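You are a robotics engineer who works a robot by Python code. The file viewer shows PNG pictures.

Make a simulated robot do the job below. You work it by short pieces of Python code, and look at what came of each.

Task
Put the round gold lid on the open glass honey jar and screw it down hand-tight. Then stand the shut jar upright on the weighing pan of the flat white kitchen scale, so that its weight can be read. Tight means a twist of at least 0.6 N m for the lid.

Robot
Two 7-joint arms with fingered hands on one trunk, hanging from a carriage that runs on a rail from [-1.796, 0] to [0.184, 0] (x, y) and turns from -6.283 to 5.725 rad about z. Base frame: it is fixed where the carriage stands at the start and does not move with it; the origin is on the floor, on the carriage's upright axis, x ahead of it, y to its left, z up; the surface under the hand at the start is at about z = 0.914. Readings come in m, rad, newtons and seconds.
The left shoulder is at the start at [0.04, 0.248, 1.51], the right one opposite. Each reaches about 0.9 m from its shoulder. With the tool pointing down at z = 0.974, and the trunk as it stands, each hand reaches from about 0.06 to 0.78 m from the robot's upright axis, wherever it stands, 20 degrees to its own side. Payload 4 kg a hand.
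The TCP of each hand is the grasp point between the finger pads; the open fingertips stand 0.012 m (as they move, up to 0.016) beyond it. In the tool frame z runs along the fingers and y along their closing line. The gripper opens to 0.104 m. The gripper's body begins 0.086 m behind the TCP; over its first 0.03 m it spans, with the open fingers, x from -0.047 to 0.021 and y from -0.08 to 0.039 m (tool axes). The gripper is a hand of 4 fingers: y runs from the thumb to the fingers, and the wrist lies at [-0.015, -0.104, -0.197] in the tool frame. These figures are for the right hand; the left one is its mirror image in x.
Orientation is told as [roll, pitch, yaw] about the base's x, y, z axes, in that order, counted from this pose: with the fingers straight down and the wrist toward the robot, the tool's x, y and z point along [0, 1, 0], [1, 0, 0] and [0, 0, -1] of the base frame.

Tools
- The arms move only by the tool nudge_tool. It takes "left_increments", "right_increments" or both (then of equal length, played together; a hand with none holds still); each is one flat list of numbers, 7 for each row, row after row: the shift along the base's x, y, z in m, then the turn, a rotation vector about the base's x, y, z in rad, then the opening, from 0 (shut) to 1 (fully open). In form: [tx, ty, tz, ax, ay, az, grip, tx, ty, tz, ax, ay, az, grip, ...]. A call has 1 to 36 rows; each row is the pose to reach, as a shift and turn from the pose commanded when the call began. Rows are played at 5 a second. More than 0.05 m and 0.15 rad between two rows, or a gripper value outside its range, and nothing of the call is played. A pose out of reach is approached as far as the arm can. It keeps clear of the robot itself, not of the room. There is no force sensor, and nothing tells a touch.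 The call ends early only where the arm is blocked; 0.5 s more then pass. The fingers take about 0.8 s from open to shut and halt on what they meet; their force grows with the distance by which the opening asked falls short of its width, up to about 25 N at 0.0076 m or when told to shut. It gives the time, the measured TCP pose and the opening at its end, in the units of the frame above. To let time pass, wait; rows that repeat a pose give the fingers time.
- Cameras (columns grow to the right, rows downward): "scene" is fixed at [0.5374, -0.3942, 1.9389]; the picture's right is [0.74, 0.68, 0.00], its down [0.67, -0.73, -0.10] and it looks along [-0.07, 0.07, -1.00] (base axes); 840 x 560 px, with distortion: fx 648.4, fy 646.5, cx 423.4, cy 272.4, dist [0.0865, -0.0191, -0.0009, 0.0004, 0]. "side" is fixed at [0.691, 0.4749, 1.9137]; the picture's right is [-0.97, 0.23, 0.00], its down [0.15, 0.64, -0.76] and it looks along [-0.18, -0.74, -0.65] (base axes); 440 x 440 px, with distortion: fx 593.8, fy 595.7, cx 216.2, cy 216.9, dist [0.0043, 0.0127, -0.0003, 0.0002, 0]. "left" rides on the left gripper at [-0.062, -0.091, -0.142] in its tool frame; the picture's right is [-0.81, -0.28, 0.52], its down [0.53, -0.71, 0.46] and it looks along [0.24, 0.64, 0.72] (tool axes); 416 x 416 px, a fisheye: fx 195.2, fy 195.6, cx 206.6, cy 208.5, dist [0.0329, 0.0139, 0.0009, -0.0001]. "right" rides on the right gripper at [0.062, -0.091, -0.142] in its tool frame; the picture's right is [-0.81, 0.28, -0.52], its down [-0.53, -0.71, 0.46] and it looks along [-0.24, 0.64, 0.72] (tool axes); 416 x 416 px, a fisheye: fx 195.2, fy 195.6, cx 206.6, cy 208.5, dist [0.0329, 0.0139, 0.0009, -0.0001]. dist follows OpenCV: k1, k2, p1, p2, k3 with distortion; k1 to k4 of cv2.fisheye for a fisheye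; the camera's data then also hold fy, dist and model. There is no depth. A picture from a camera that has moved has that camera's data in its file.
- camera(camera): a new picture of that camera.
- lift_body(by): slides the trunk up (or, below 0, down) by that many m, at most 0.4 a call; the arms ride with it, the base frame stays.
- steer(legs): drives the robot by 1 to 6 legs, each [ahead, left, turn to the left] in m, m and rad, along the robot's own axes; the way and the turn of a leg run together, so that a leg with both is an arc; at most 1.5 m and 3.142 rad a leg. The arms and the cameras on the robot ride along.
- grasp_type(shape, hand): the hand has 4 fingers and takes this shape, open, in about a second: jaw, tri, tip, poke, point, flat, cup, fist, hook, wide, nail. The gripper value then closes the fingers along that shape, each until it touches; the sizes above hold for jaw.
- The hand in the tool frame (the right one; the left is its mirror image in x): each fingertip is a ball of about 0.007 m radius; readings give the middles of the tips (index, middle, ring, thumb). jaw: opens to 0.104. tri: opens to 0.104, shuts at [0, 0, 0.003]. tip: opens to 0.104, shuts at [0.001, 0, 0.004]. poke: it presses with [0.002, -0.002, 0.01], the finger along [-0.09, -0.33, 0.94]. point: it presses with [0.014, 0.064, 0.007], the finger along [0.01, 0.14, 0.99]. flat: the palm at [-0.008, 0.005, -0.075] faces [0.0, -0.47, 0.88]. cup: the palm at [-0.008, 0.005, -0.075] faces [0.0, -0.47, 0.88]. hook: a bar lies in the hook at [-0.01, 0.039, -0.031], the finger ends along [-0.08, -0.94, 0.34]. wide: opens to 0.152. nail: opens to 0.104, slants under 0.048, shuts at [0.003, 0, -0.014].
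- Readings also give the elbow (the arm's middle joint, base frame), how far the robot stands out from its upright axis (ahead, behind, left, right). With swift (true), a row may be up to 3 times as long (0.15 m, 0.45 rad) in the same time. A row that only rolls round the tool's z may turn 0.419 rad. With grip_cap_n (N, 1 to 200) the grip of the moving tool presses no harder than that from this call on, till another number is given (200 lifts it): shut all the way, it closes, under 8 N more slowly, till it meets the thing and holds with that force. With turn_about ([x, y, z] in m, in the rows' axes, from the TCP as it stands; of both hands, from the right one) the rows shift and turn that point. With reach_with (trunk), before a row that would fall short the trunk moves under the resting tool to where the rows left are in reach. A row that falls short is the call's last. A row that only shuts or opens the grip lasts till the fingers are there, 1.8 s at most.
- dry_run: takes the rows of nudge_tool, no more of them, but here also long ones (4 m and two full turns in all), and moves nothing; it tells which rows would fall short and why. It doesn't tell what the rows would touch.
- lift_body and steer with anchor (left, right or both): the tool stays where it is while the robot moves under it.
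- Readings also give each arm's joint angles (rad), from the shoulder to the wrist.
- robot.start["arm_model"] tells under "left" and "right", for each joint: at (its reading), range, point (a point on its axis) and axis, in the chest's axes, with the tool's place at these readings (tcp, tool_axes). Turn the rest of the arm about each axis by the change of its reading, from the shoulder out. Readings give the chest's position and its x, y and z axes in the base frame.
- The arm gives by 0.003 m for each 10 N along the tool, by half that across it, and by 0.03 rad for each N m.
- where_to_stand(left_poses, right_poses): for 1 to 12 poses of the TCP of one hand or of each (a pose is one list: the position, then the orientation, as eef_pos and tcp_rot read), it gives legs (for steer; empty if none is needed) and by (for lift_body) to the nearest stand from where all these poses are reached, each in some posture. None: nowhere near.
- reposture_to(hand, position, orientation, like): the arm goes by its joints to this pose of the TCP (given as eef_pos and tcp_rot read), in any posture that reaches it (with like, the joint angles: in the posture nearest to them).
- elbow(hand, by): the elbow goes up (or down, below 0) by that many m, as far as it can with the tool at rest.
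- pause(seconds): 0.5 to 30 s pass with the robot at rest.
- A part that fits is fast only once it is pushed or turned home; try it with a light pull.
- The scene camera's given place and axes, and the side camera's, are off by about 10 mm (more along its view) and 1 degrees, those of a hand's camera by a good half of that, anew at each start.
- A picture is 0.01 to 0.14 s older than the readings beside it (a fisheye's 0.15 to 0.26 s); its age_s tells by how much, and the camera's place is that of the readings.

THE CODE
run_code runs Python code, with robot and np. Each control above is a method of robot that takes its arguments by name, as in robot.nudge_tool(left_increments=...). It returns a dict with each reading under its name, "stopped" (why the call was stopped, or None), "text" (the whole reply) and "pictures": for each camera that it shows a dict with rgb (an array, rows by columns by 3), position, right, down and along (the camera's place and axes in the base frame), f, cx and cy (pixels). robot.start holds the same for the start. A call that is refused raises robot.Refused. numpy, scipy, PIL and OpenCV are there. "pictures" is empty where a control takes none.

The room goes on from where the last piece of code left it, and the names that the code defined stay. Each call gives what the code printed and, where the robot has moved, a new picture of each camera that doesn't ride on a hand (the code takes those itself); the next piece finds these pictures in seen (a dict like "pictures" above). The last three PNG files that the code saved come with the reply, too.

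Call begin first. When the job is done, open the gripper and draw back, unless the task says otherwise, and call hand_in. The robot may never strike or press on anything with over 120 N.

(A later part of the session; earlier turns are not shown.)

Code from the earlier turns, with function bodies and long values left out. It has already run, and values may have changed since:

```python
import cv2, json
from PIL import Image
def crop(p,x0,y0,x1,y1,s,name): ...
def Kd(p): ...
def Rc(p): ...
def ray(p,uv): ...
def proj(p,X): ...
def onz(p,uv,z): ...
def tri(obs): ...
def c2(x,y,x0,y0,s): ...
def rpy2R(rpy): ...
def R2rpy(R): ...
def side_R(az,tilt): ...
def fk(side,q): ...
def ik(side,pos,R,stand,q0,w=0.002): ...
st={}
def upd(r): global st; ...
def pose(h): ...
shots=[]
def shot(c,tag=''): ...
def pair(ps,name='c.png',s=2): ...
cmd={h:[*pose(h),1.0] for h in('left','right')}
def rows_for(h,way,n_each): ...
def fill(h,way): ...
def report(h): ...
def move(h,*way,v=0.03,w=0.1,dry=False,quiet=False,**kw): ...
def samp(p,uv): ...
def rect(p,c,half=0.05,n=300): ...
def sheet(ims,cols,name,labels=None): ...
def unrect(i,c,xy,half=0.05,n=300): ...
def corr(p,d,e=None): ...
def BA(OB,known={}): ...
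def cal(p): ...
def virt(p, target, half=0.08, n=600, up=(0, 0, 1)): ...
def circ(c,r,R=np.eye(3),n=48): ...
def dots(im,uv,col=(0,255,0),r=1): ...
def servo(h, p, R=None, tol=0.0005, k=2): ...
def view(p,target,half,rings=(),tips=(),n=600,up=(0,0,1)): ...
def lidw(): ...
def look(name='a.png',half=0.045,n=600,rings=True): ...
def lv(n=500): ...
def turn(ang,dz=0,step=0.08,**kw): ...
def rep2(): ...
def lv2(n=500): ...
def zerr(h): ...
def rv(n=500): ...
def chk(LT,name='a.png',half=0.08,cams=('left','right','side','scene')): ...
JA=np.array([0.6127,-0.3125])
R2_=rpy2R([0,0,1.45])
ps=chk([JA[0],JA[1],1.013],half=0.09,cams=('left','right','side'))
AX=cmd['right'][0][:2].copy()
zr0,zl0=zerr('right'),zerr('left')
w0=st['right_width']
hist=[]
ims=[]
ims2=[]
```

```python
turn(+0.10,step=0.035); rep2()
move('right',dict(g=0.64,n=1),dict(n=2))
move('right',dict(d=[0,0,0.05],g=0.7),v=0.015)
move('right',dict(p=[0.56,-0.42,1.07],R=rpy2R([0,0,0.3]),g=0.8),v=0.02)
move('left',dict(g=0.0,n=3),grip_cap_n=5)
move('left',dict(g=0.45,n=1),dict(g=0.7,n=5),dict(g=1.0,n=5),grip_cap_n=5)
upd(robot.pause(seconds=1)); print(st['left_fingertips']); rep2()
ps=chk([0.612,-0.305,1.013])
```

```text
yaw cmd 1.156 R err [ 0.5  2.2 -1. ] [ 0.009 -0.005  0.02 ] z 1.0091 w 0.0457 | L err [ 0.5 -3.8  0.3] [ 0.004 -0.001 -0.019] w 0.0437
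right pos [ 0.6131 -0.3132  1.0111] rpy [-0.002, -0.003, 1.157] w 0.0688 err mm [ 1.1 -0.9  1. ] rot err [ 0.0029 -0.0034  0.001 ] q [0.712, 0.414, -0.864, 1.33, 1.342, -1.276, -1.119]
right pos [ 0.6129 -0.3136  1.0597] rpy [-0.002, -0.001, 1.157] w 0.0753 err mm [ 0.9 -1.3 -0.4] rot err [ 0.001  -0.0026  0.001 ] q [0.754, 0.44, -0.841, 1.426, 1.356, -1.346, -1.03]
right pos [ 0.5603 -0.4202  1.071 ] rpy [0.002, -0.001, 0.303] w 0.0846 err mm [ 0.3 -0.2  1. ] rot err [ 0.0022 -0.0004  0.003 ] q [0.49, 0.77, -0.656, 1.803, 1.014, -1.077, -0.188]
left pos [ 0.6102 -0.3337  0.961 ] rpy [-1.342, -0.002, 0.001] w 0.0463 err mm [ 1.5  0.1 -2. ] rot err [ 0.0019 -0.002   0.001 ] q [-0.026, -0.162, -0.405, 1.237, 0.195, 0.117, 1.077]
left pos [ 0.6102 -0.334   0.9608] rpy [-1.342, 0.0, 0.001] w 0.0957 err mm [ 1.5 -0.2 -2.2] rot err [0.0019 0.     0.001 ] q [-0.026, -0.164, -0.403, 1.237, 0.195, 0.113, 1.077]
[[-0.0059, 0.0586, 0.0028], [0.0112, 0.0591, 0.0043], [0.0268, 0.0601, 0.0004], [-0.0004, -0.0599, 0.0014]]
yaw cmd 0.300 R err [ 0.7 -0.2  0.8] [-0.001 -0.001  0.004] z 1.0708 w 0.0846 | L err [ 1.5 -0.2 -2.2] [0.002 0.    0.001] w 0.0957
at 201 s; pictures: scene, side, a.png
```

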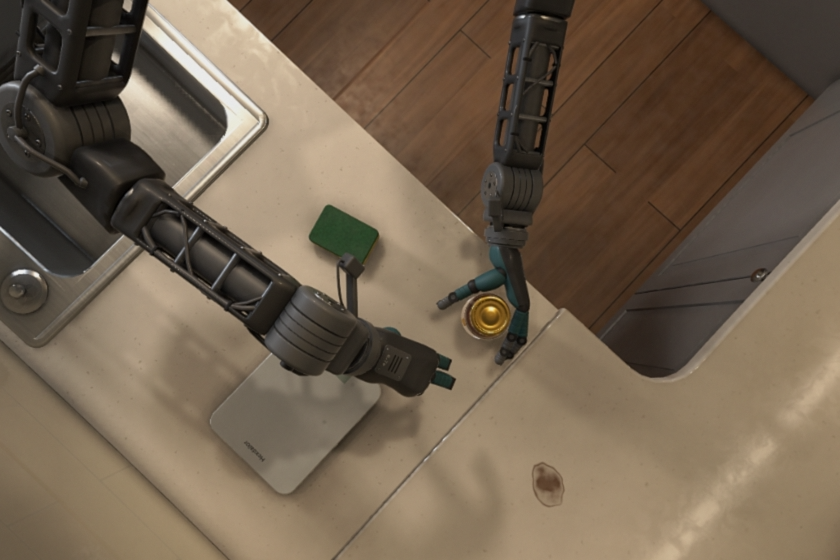

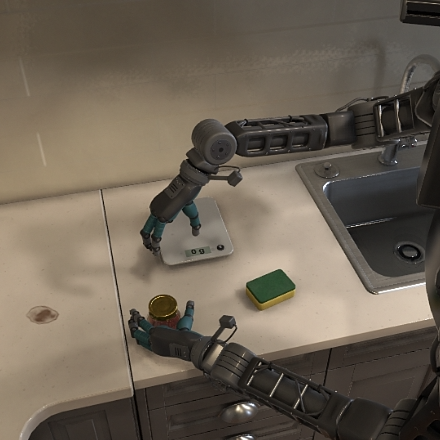

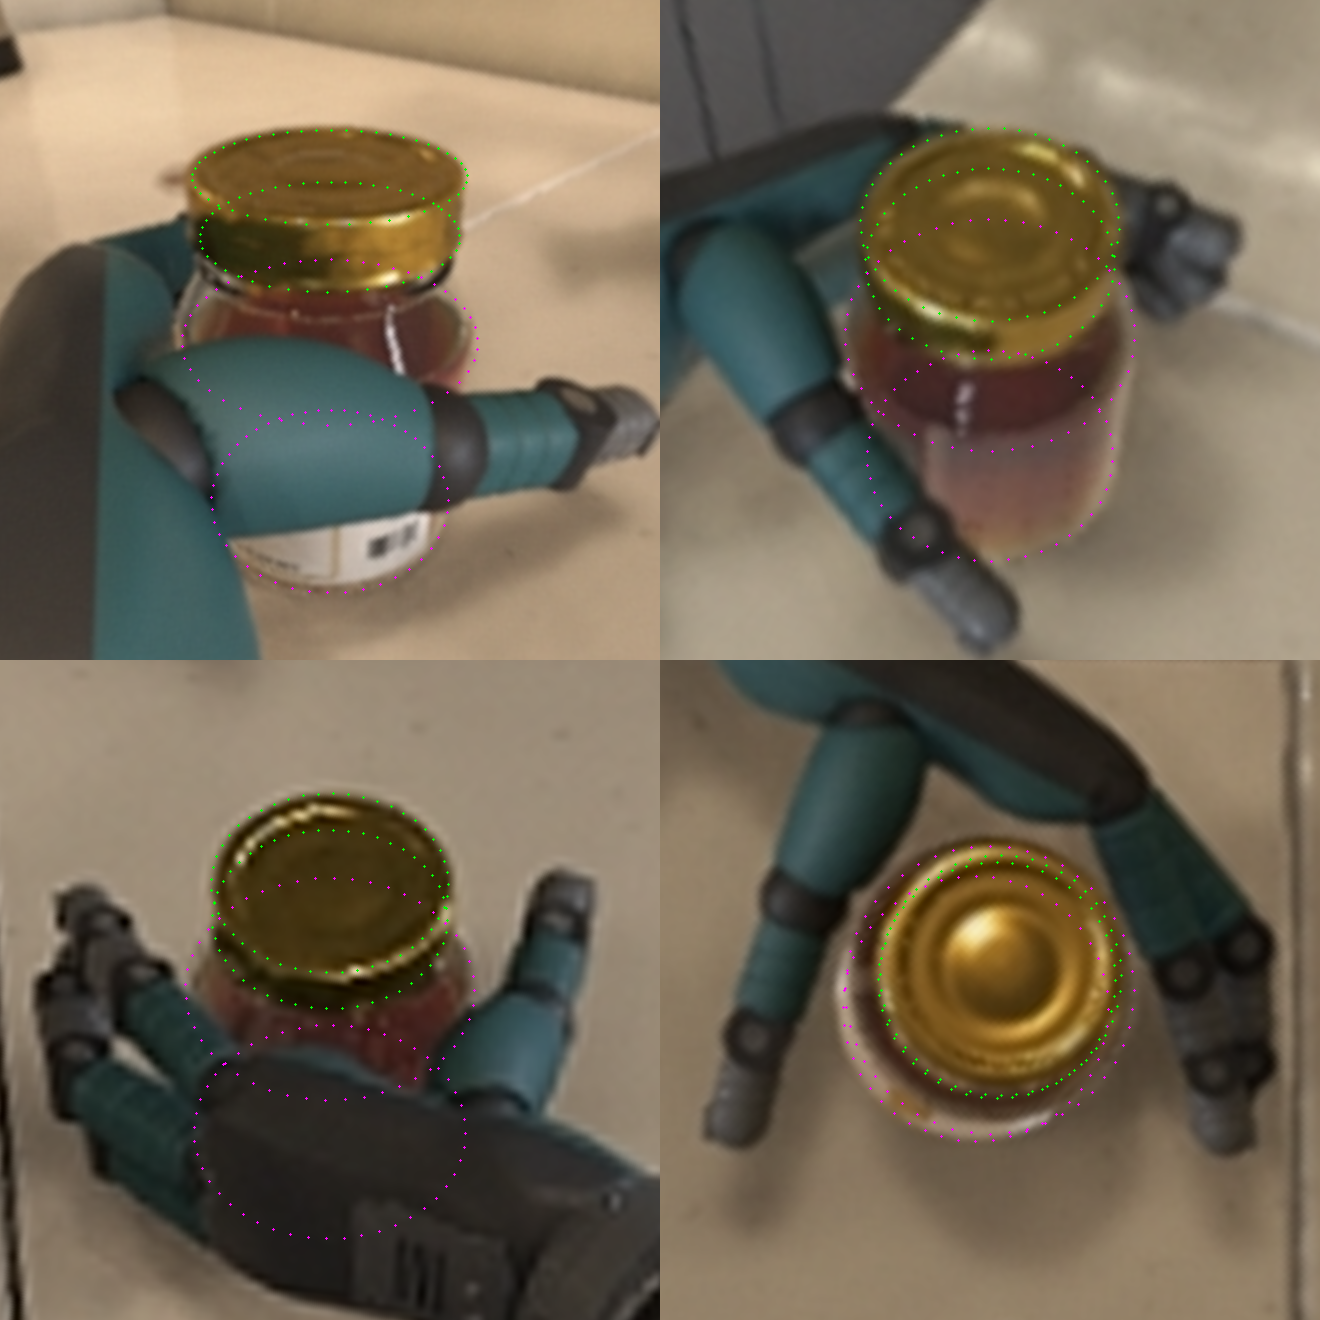

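```python
move('left',dict(d=[0,0.075,0.008]),dict(d=[0,0.04,0.03]),v=0.015)
S=cal(shots[0])
im=rect(S,[0.49,-0.60,0.933],half=0.15,n=900)
for v in np.arange(-0.15,0.151,0.05):
    k=int((v+0.15)/0.3*900); cv2.line(im,(k,0),(k,12),(0,255,0),1); cv2.line(im,(0,k),(12,k),(0,255,0),1)
cv2.circle(im,(450,450),4,(255,0,0),-1)
Image.fromarray(im).save('b.png')
ps=chk([0.612,-0.3045,1.013])
```

```text
left pos [ 0.6079 -0.2202  1.0012] rpy [-1.341, -0.002, 0.001] w 0.0957 err mm [-0.8 -1.4  0.2] rot err [ 0.0029 -0.002   0.001 ] q [-0.265, 0.098, -0.389, 1.686, 0.478, -0.019, 0.939]
at 206 s; pictures: scene, side, b.png, a.png
```

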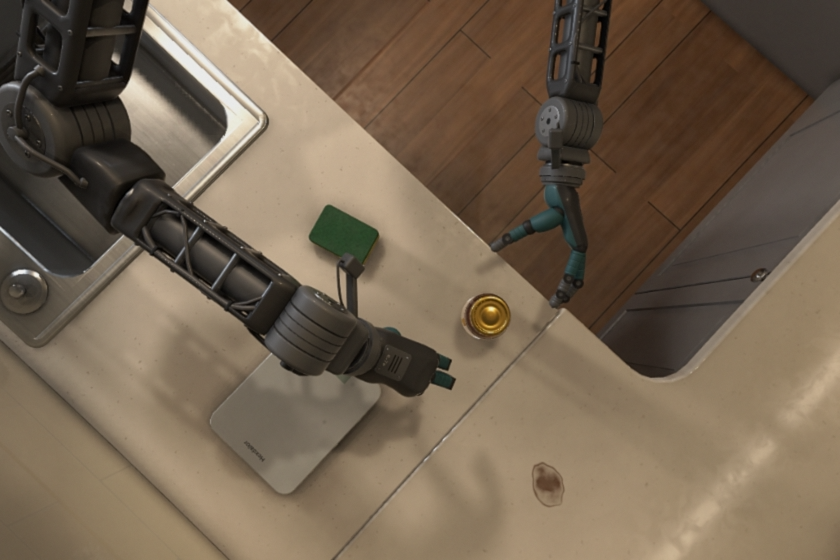

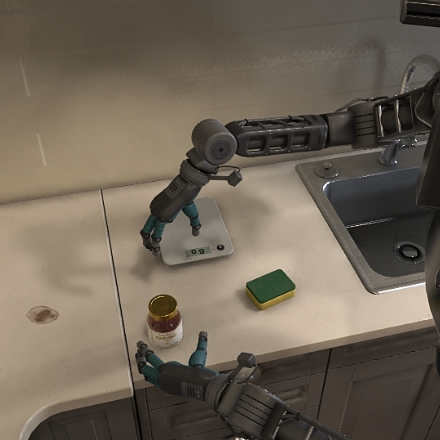

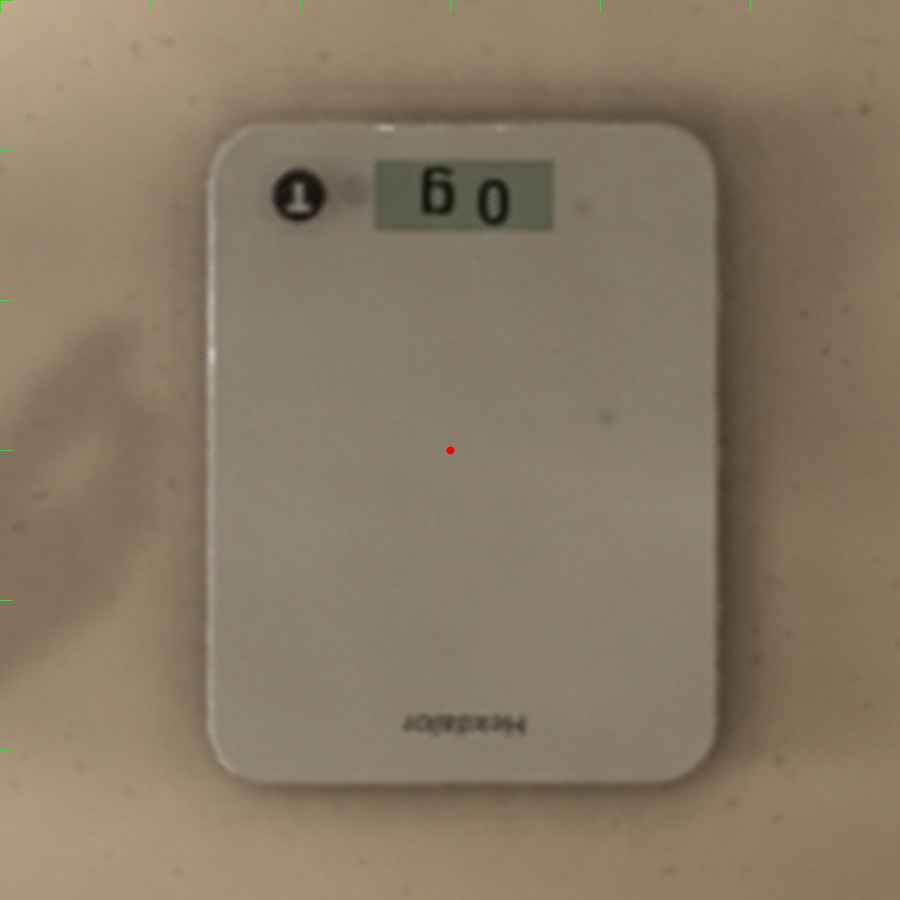

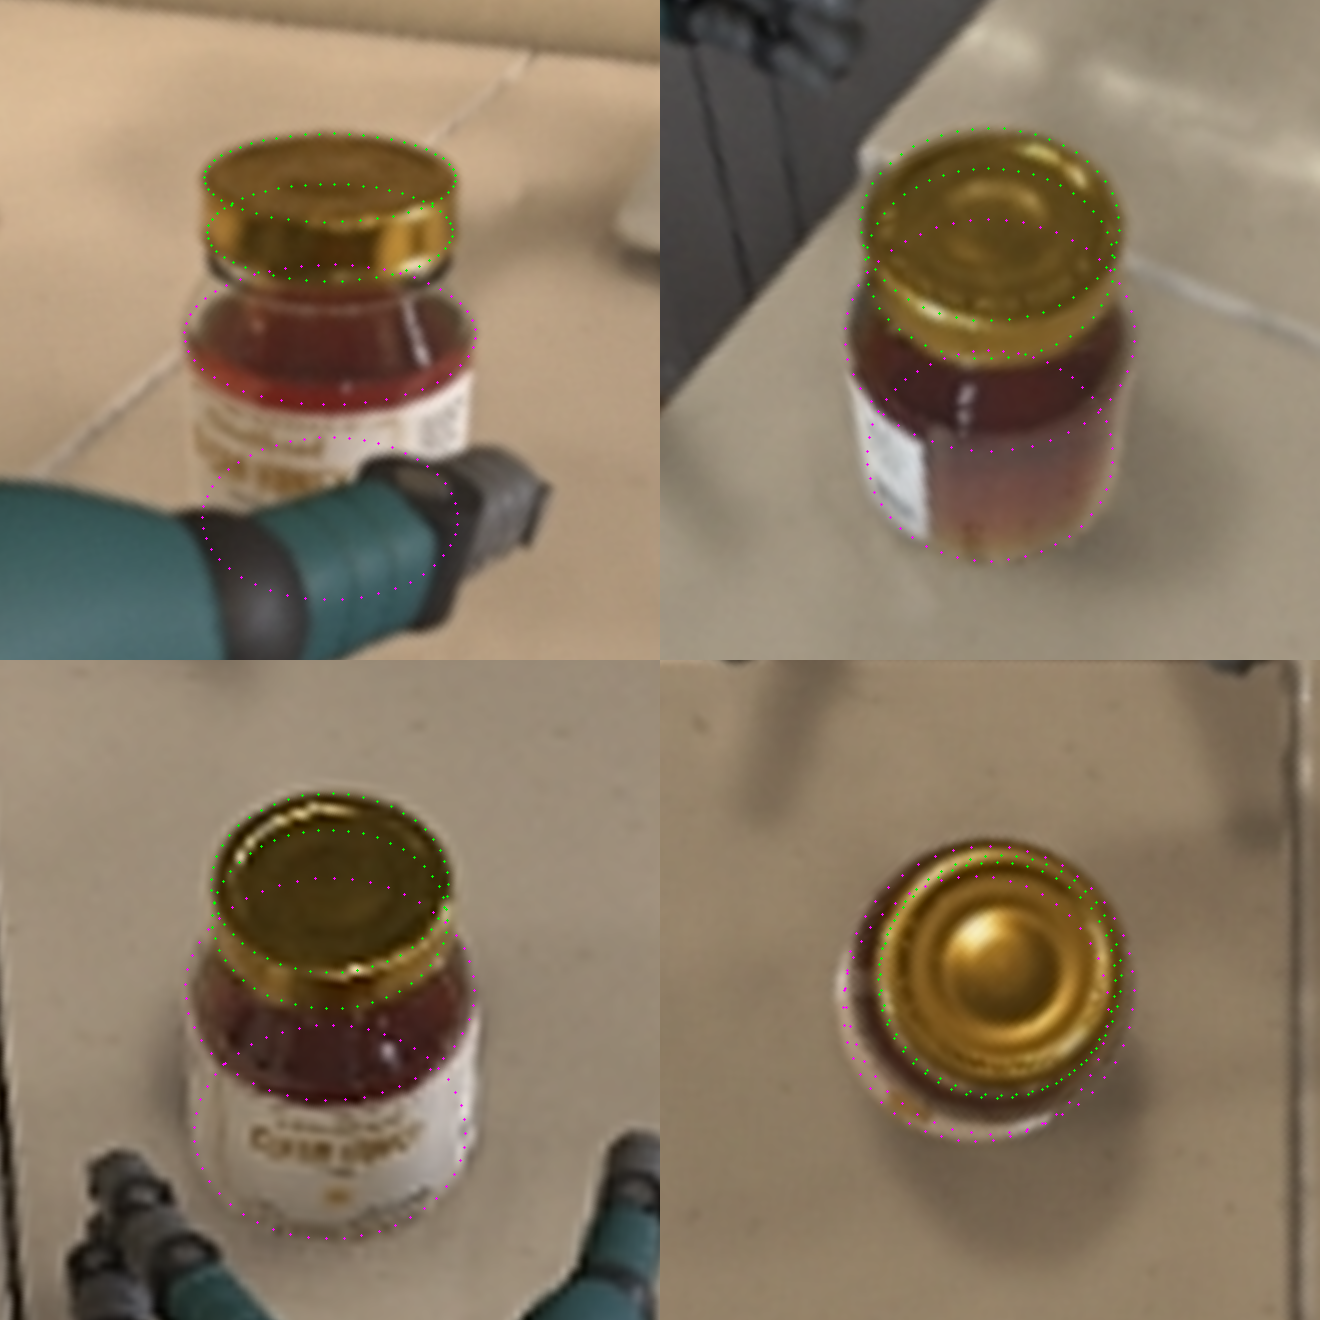

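```python
JA=np.array([0.612,-0.3045]); R3=rpy2R([0,0,0.0])
move('right',dict(p=[JA[0]+0.0005,JA[1]+0.0015,1.065],R=R3,g=0.75),dict(d=[0,0,-0.04],n=3))
servo('right',[JA[0],JA[1],1.02],R3,tol=0.0007)
move('right',dict(d=[0,0,1.0083-pose('right')[0][2]],n=4))
move('right',dict(g=0.6,n=2),dict(g=0,n=1),dict(n=3),grip_cap_n=8)
move('right',dict(n=4),grip_cap_n=200); print(st['right_fingertips'])
z_pick=pose('right')[0][2]; cz_pick=cmd['right'][0][2]
move('right',dict(d=[0,0,0.012],n=4)); upd(robot.pause(seconds=1)); report('right'); print(st['right_fingertips'],st['right_elbow'])
pp=pose('right')[0]
ps=chk([pp[0],pp[1],1.013+pp[2]-z_pick],cams=('left','right','side'))
move('right',dict(d=[0,0,0.04]),dict(p=[0.494,-0.611,1.06]),dict(d=[0,0,-0.035]),dry=True)
```

```text
right pos [ 0.6125 -0.3057  1.0238] rpy [0.001, -0.002, -0.002] w 0.0791 err mm [ 0.  -2.7 -1.2] rot err [ 0.001 -0.002 -0.002] q [0.468, 0.452, -0.815, 1.772, 0.431, -1.147, 0.367]
right pos [ 0.6126 -0.3038  1.0197] rpy [0.004, 0.0, -0.003] w 0.0791 err mm [ 0.   0.3 -0.8] rot err [ 0.007 -0.003 -0.002] q [0.461, 0.45, -0.819, 1.765, 0.426, -1.138, 0.367]
right pos [ 0.6133 -0.3057  1.007 ] rpy [0.004, 0.0, -0.003] w 0.0791 err mm [ 0.7 -1.6 -2.1] rot err [ 0.007 -0.003 -0.002] q [0.452, 0.447, -0.824, 1.74, 0.415, -1.11, 0.361]
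right pos [ 0.6135 -0.3058  1.0069] rpy [0.002, 0.0, -0.005] w 0.0509 err mm [ 0.9 -1.7 -2.2] rot err [ 0.005 -0.003 -0.004] q [0.452, 0.445, -0.824, 1.74, 0.415, -1.108, 0.361]
right pos [ 0.6135 -0.3057  1.007 ] rpy [0.004, 0.0, -0.003] w 0.0456 err mm [ 0.9 -1.6 -2.1] rot err [ 0.007 -0.003 -0.002] q [0.452, 0.445, -0.824, 1.74, 0.417, -1.11, 0.361]
[[0.0095, 0.0297, 0.0042], [-0.0081, 0.0282, 0.0034], [-0.0253, -0.004, -0.0664], [-0.0002, -0.036, 0.0031]]
right pos [ 0.6131 -0.3048  1.0211] rpy [0.004, 0.0, -0.003] w 0.0446 err mm [ 0.5 -0.7  0. ] rot err [ 0.007 -0.003 -0.002] q [0.463, 0.449, -0.817, 1.766, 0.424, -1.141, 0.365]
right pos [ 0.6131 -0.3052  1.0211] rpy [0.004, 0.0, -0.003] w 0.0446 err mm [ 0.5 -1.1  0. ] rot err [ 0.007 -0.003 -0.002] q [0.463, 0.45, -0.815, 1.766, 0.426, -1.14, 0.365]
[[0.0095, 0.0297, 0.0042], [-0.0081, 0.0282, 0.0034], [-0.0253, -0.004, -0.0664], [-0.0004, -0.0367, 0.003]] [0.1717, -0.4137, 1.179]
every row is in reach
right fingertips at the last pose, as now bent (base frame): [[0.524, -0.603, 1.02], [0.522, -0.62, 1.02], [0.49, -0.637, 1.09], [0.457, -0.612, 1.021]]
at 221 s; pictures: scene, side, a.png
```

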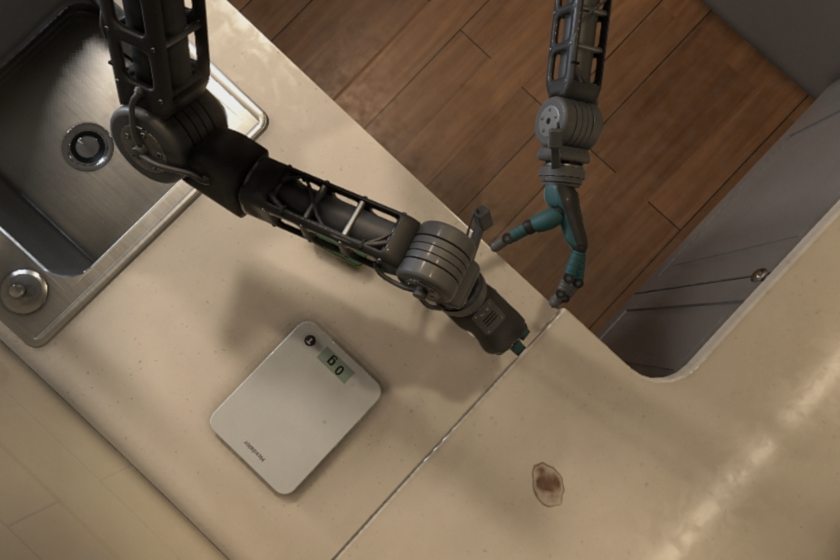

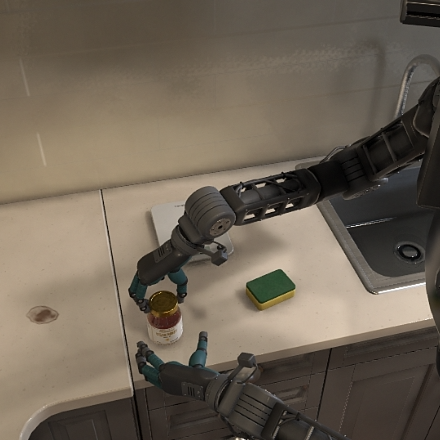

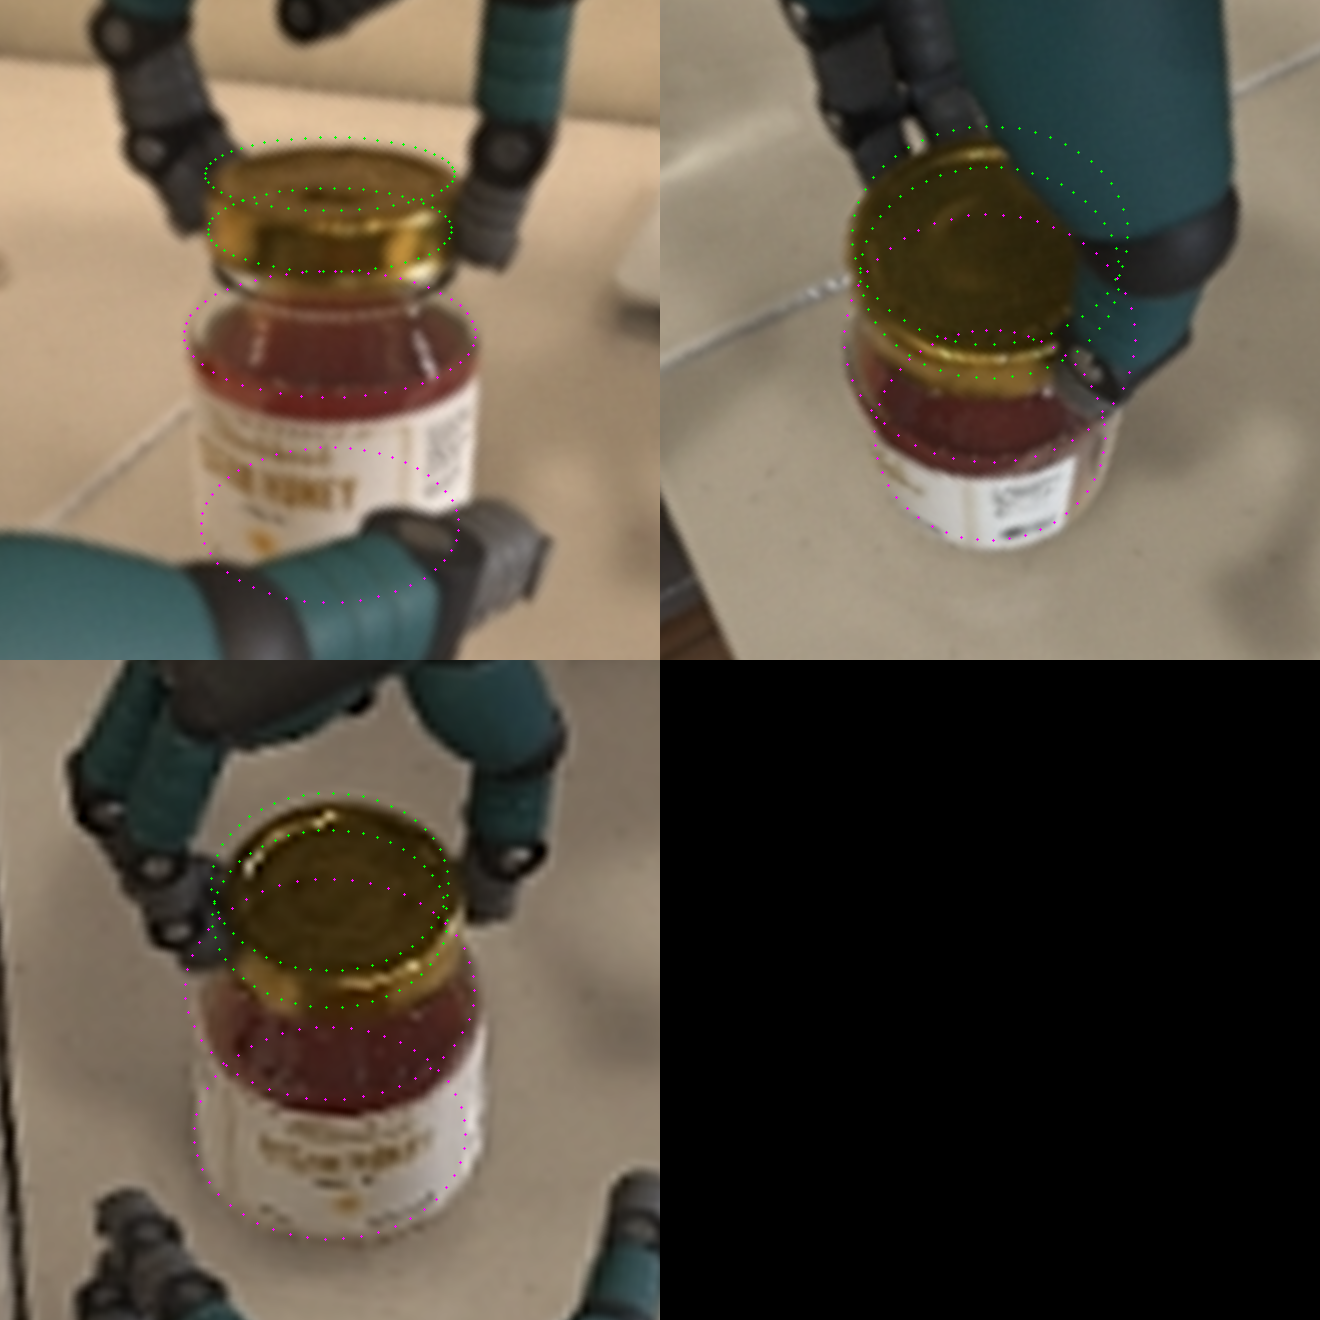

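```python
def inhand():
    b=shot('right'); p,R=pose('right'); return view(b,p-[0,0,0.02],0.06,[(p+[-0.003,0.0015,0.005],0.028,np.eye(3))],n=500)
i0=inhand(); upd(robot.pause(seconds=3)); i1=inhand(); w1=st['right_width']
def lidmask(im):
    f=im.astype(float); return (f[...,0]>1.6*f[...,2]+5)&(f[...,1]>0.62*f[...,0])&(f[...,1]>1.4*f[...,2])
def cen(im):
    m=lidmask(im); m[340:]=False; y,x=np.nonzero(m); return np.array([x.mean(),y.mean(),m.sum()])
print(cen(i0),cen(i1),w1)
ims=[i0,i1]
if np.linalg.norm(cen(i0)[:2]-cen(i1)[:2])<3:
    move('right',dict(d=[0,0,0.035]),dict(p=[0.497,-0.611,1.056]),v=0.02); upd(robot.pause(seconds=0.5)); ims.append(inhand()); print(cen(ims[-1]),st['right_width'],st['right_elbow'])
sheet(ims,3,'a.png')
```

```text
[  219.5543   227.4903 41102.    ] [  221.3172   227.2021 41075.    ] 0.0441
right pos [ 0.4981 -0.6121  1.0555] rpy [0.004, 0.0, -0.003] w 0.044 err mm [ 1.1 -1.1 -0.5] rot err [ 0.007 -0.003 -0.002] q [0.401, 0.965, -0.469, 1.55, 1.21, -0.944, -0.316]
[  220.0886   226.8162 40136.    ] 0.044 [0.0591, -0.512, 1.2714]
at 231 s; pictures: scene, side, a.png
```

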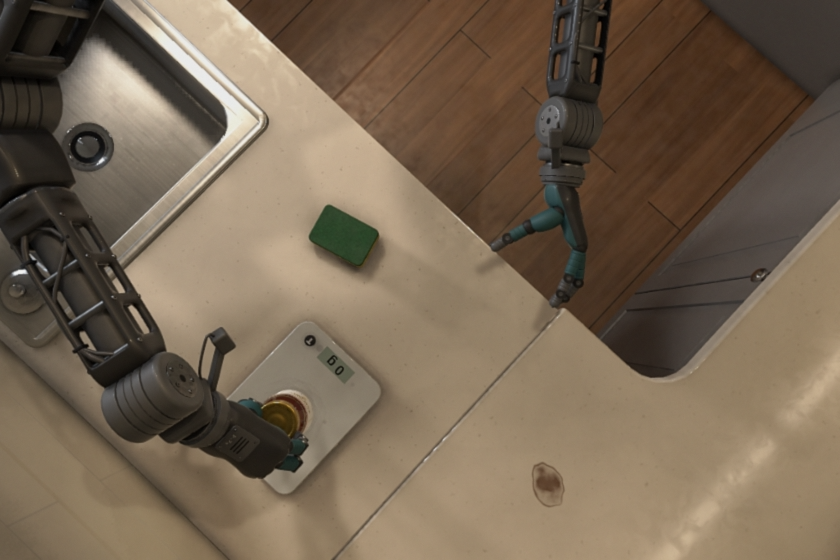

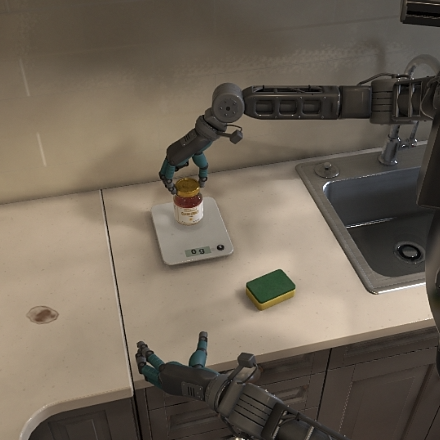

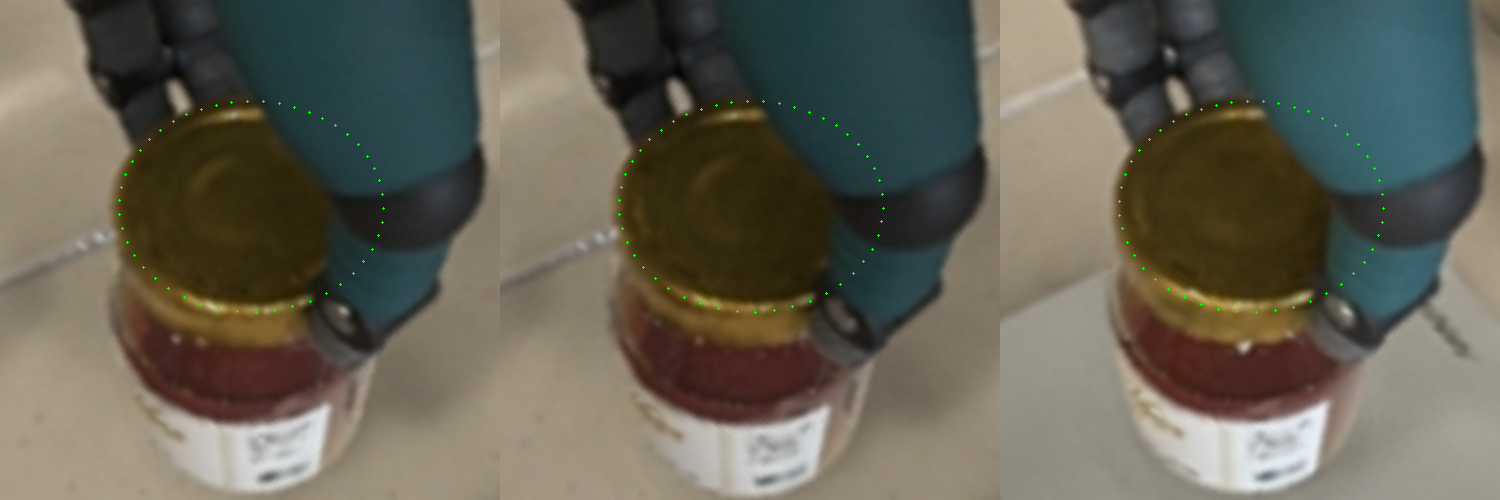

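```python
def disp():
    s=cal(shot('scene')); return np.ascontiguousarray(np.rot90(rect(s,[0.485,-0.515,0.933],half=0.06,n=300),2))
move('right',dict(d=[-0.0005,0,-0.018],n=5),dict(d=[0,0,-0.005],n=3)); upd(robot.pause(seconds=0.5))
ims=[disp()]
for k in range(4):
    move('right',dict(d=[0,0,-0.0015],n=2),quiet=True); upd(robot.pause(seconds=0.7)); report('right'); ims.append(disp())
sheet(ims,5,'a.png',range(5))
```

```text
right pos [ 0.4959 -0.6125  1.0331] rpy [0.004, 0.0, -0.003] w 0.0432 err mm [-0.6 -1.5  0.1] rot err [ 0.007 -0.003 -0.002] q [0.38, 0.942, -0.48, 1.515, 1.201, -0.906, -0.344]
right pos [ 0.4957 -0.6119  1.0312] rpy [0.004, 0.0, -0.003] w 0.0429 err mm [-0.8 -0.9 -0.3] rot err [ 0.007 -0.003 -0.002] q [0.379, 0.941, -0.48, 1.515, 1.199, -0.902, -0.344]
right pos [ 0.4951 -0.6111  1.0291] rpy [0.004, 0.0, -0.003] w 0.0429 err mm [-1.4 -0.1 -0.9] rot err [ 0.007 -0.003 -0.002] q [0.379, 0.939, -0.482, 1.511, 1.199, -0.901, -0.346]
right pos [ 0.4973 -0.6108  1.0269] rpy [0.004, 0.0, -0.003] w 0.0429 err mm [ 0.8  0.2 -1.6] rot err [ 0.007 -0.003 -0.002] q [0.38, 0.935, -0.483, 1.504, 1.199, -0.899, -0.351]
right pos [ 0.4951 -0.6111  1.026 ] rpy [0.004, 0.0, -0.003] w 0.0432 err mm [-1.4 -0.1 -1. ] rot err [ 0.007 -0.003 -0.002] q [0.377, 0.935, -0.483, 1.506, 1.197, -0.897, -0.351]
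at 241 s; pictures: scene, side, a.png
```

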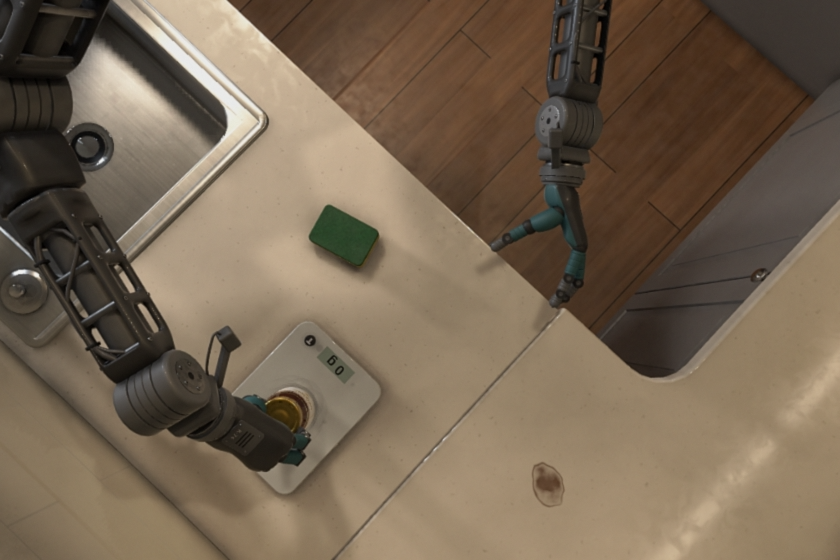

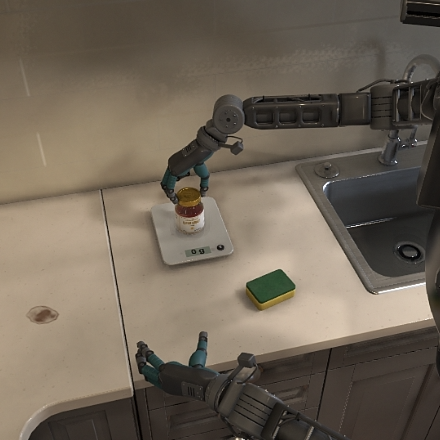

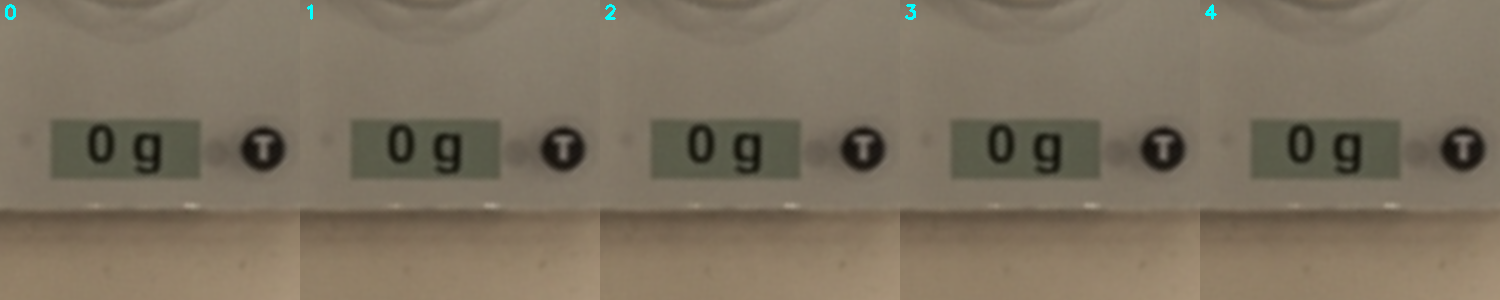

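```python
d0=ims[-1][120:180,50:200].astype(float); ims=[]
for k in range(4):
    move('right',dict(d=[0,0,-0.001],n=2),quiet=True); upd(robot.pause(seconds=1.0)); report('right'); ims.append(disp())
    ch=np.abs(ims[-1][120:180,50:200]-d0).mean(); print(ch)
    if ch>6 or pose('right')[0][2]-cmd['right'][0][2]>0.0008: break
sheet(ims,len(ims),'a.png',range(5))
pp=pose('right')[0]
ps=chk([0.4925,-0.610,1.032],name='b.png',cams=('left','right','side','scene'))
```

```text
right pos [ 0.4951 -0.611   1.0258] rpy [0.004, -0.001, -0.003] w 0.0423 err mm [-1.4  0.  -0.2] rot err [ 0.007 -0.004 -0.002] q [0.375, 0.935, -0.482, 1.506, 1.199, -0.895, -0.353]
15.638962962962964
at 245 s; pictures: scene, side, a.png, b.png
```

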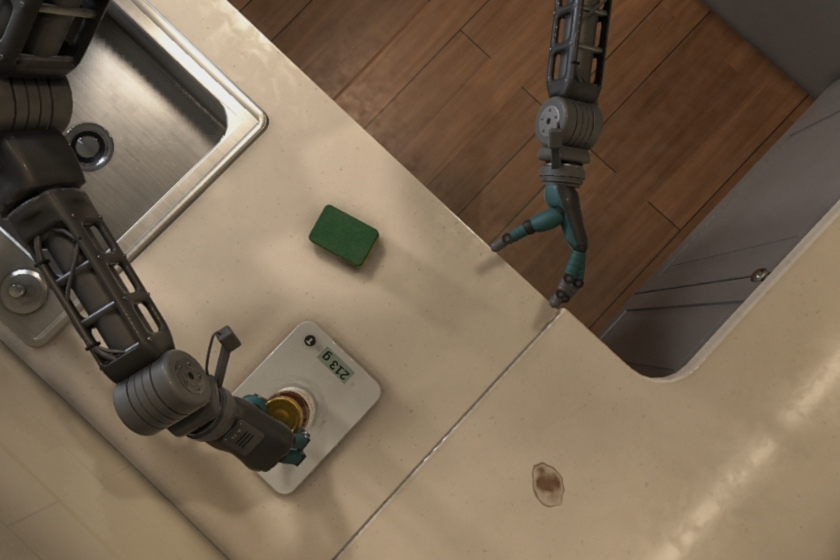

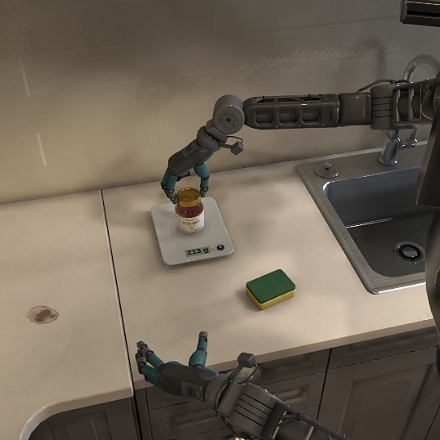

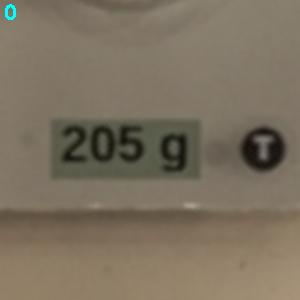

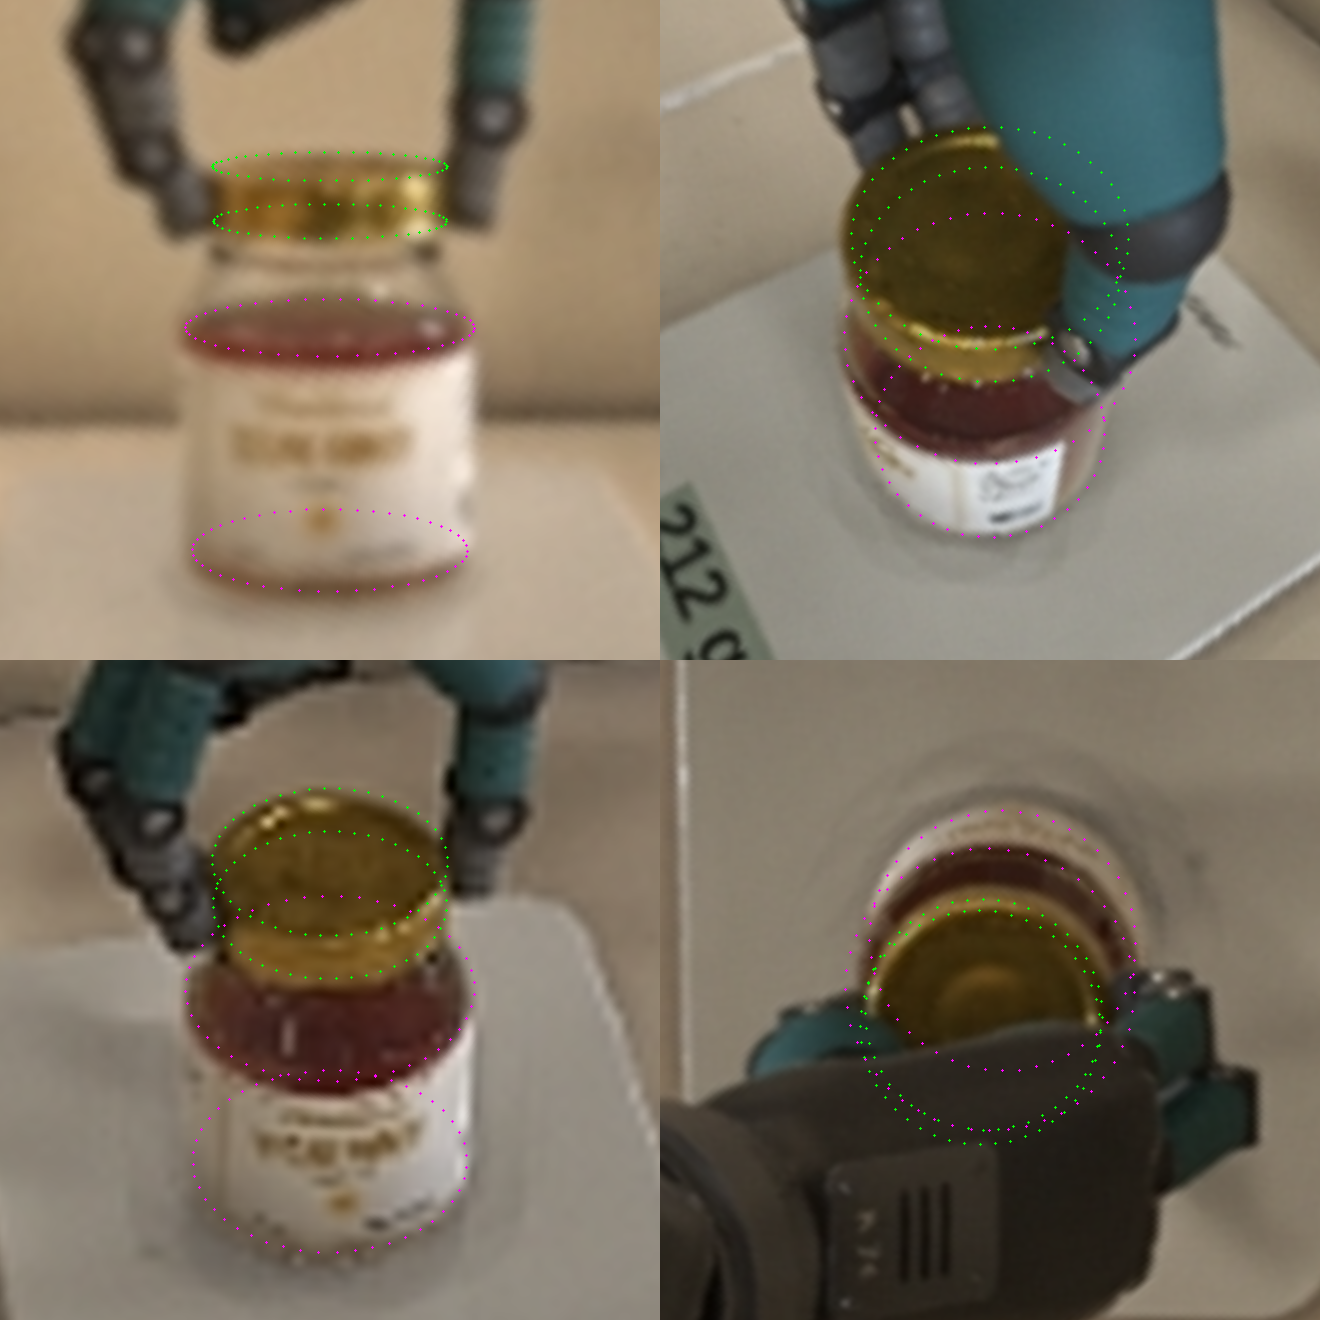

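```python
move('right',dict(n=2),grip_cap_n=5)
move('right',dict(g=0.45,n=1),dict(g=0.62,n=4),dict(g=0.9,n=3),grip_cap_n=5)
move('right',dict(d=[0,0,0.04],n=4),dict(d=[0,0,0.06]),dict(p=[0.42,-0.40,1.16],g=1.0))
move('left',dict(d=[0,0.06,0.08]))
upd(robot.pause(seconds=3))
Image.fromarray(disp()).save('a.png')
ps=chk([0.4928,-0.6085,1.032],name='b.png',half=0.09)
S2=cal(shot('scene'))
sheet([rect(cal(shots[0]),[0.47,-0.50,0.933],half=0.28,n=700),rect(S2,[0.47,-0.50,0.933],half=0.28,n=700)],2,'c.png')
```

```text
right pos [ 0.4953 -0.611   1.0257] rpy [0.004, -0.001, -0.005] w 0.0482 err mm [-1.2  0.  -0.3] rot err [ 0.007 -0.004 -0.004] q [0.377, 0.935, -0.482, 1.506, 1.199, -0.895, -0.351]
right pos [ 0.496  -0.6121  1.0255] rpy [0.004, 0.0, -0.003] w 0.0934 err mm [-0.5 -1.1 -0.5] rot err [ 0.007 -0.003 -0.002] q [0.377, 0.934, -0.483, 1.504, 1.197, -0.895, -0.353]
right pos [ 0.4198 -0.3997  1.1609] rpy [0.002, 0.0, -0.005] w 0.0986 err mm [-0.2  0.3  0.9] rot err [ 0.005 -0.003 -0.004] q [0.119, 1.307, -0.354, 2.428, 0.942, -1.035, 0.487]
left pos [ 0.609  -0.1603  1.0805] rpy [-1.339, 0.0, 0.001] w 0.0957 err mm [ 0.3 -1.5 -0.5] rot err [0.0049 0.     0.001 ] q [-0.431, 0.159, -0.258, 2.044, 0.529, -0.229, 0.927]
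at 260 s; pictures: scene, side, a.png, b.png, c.png
```

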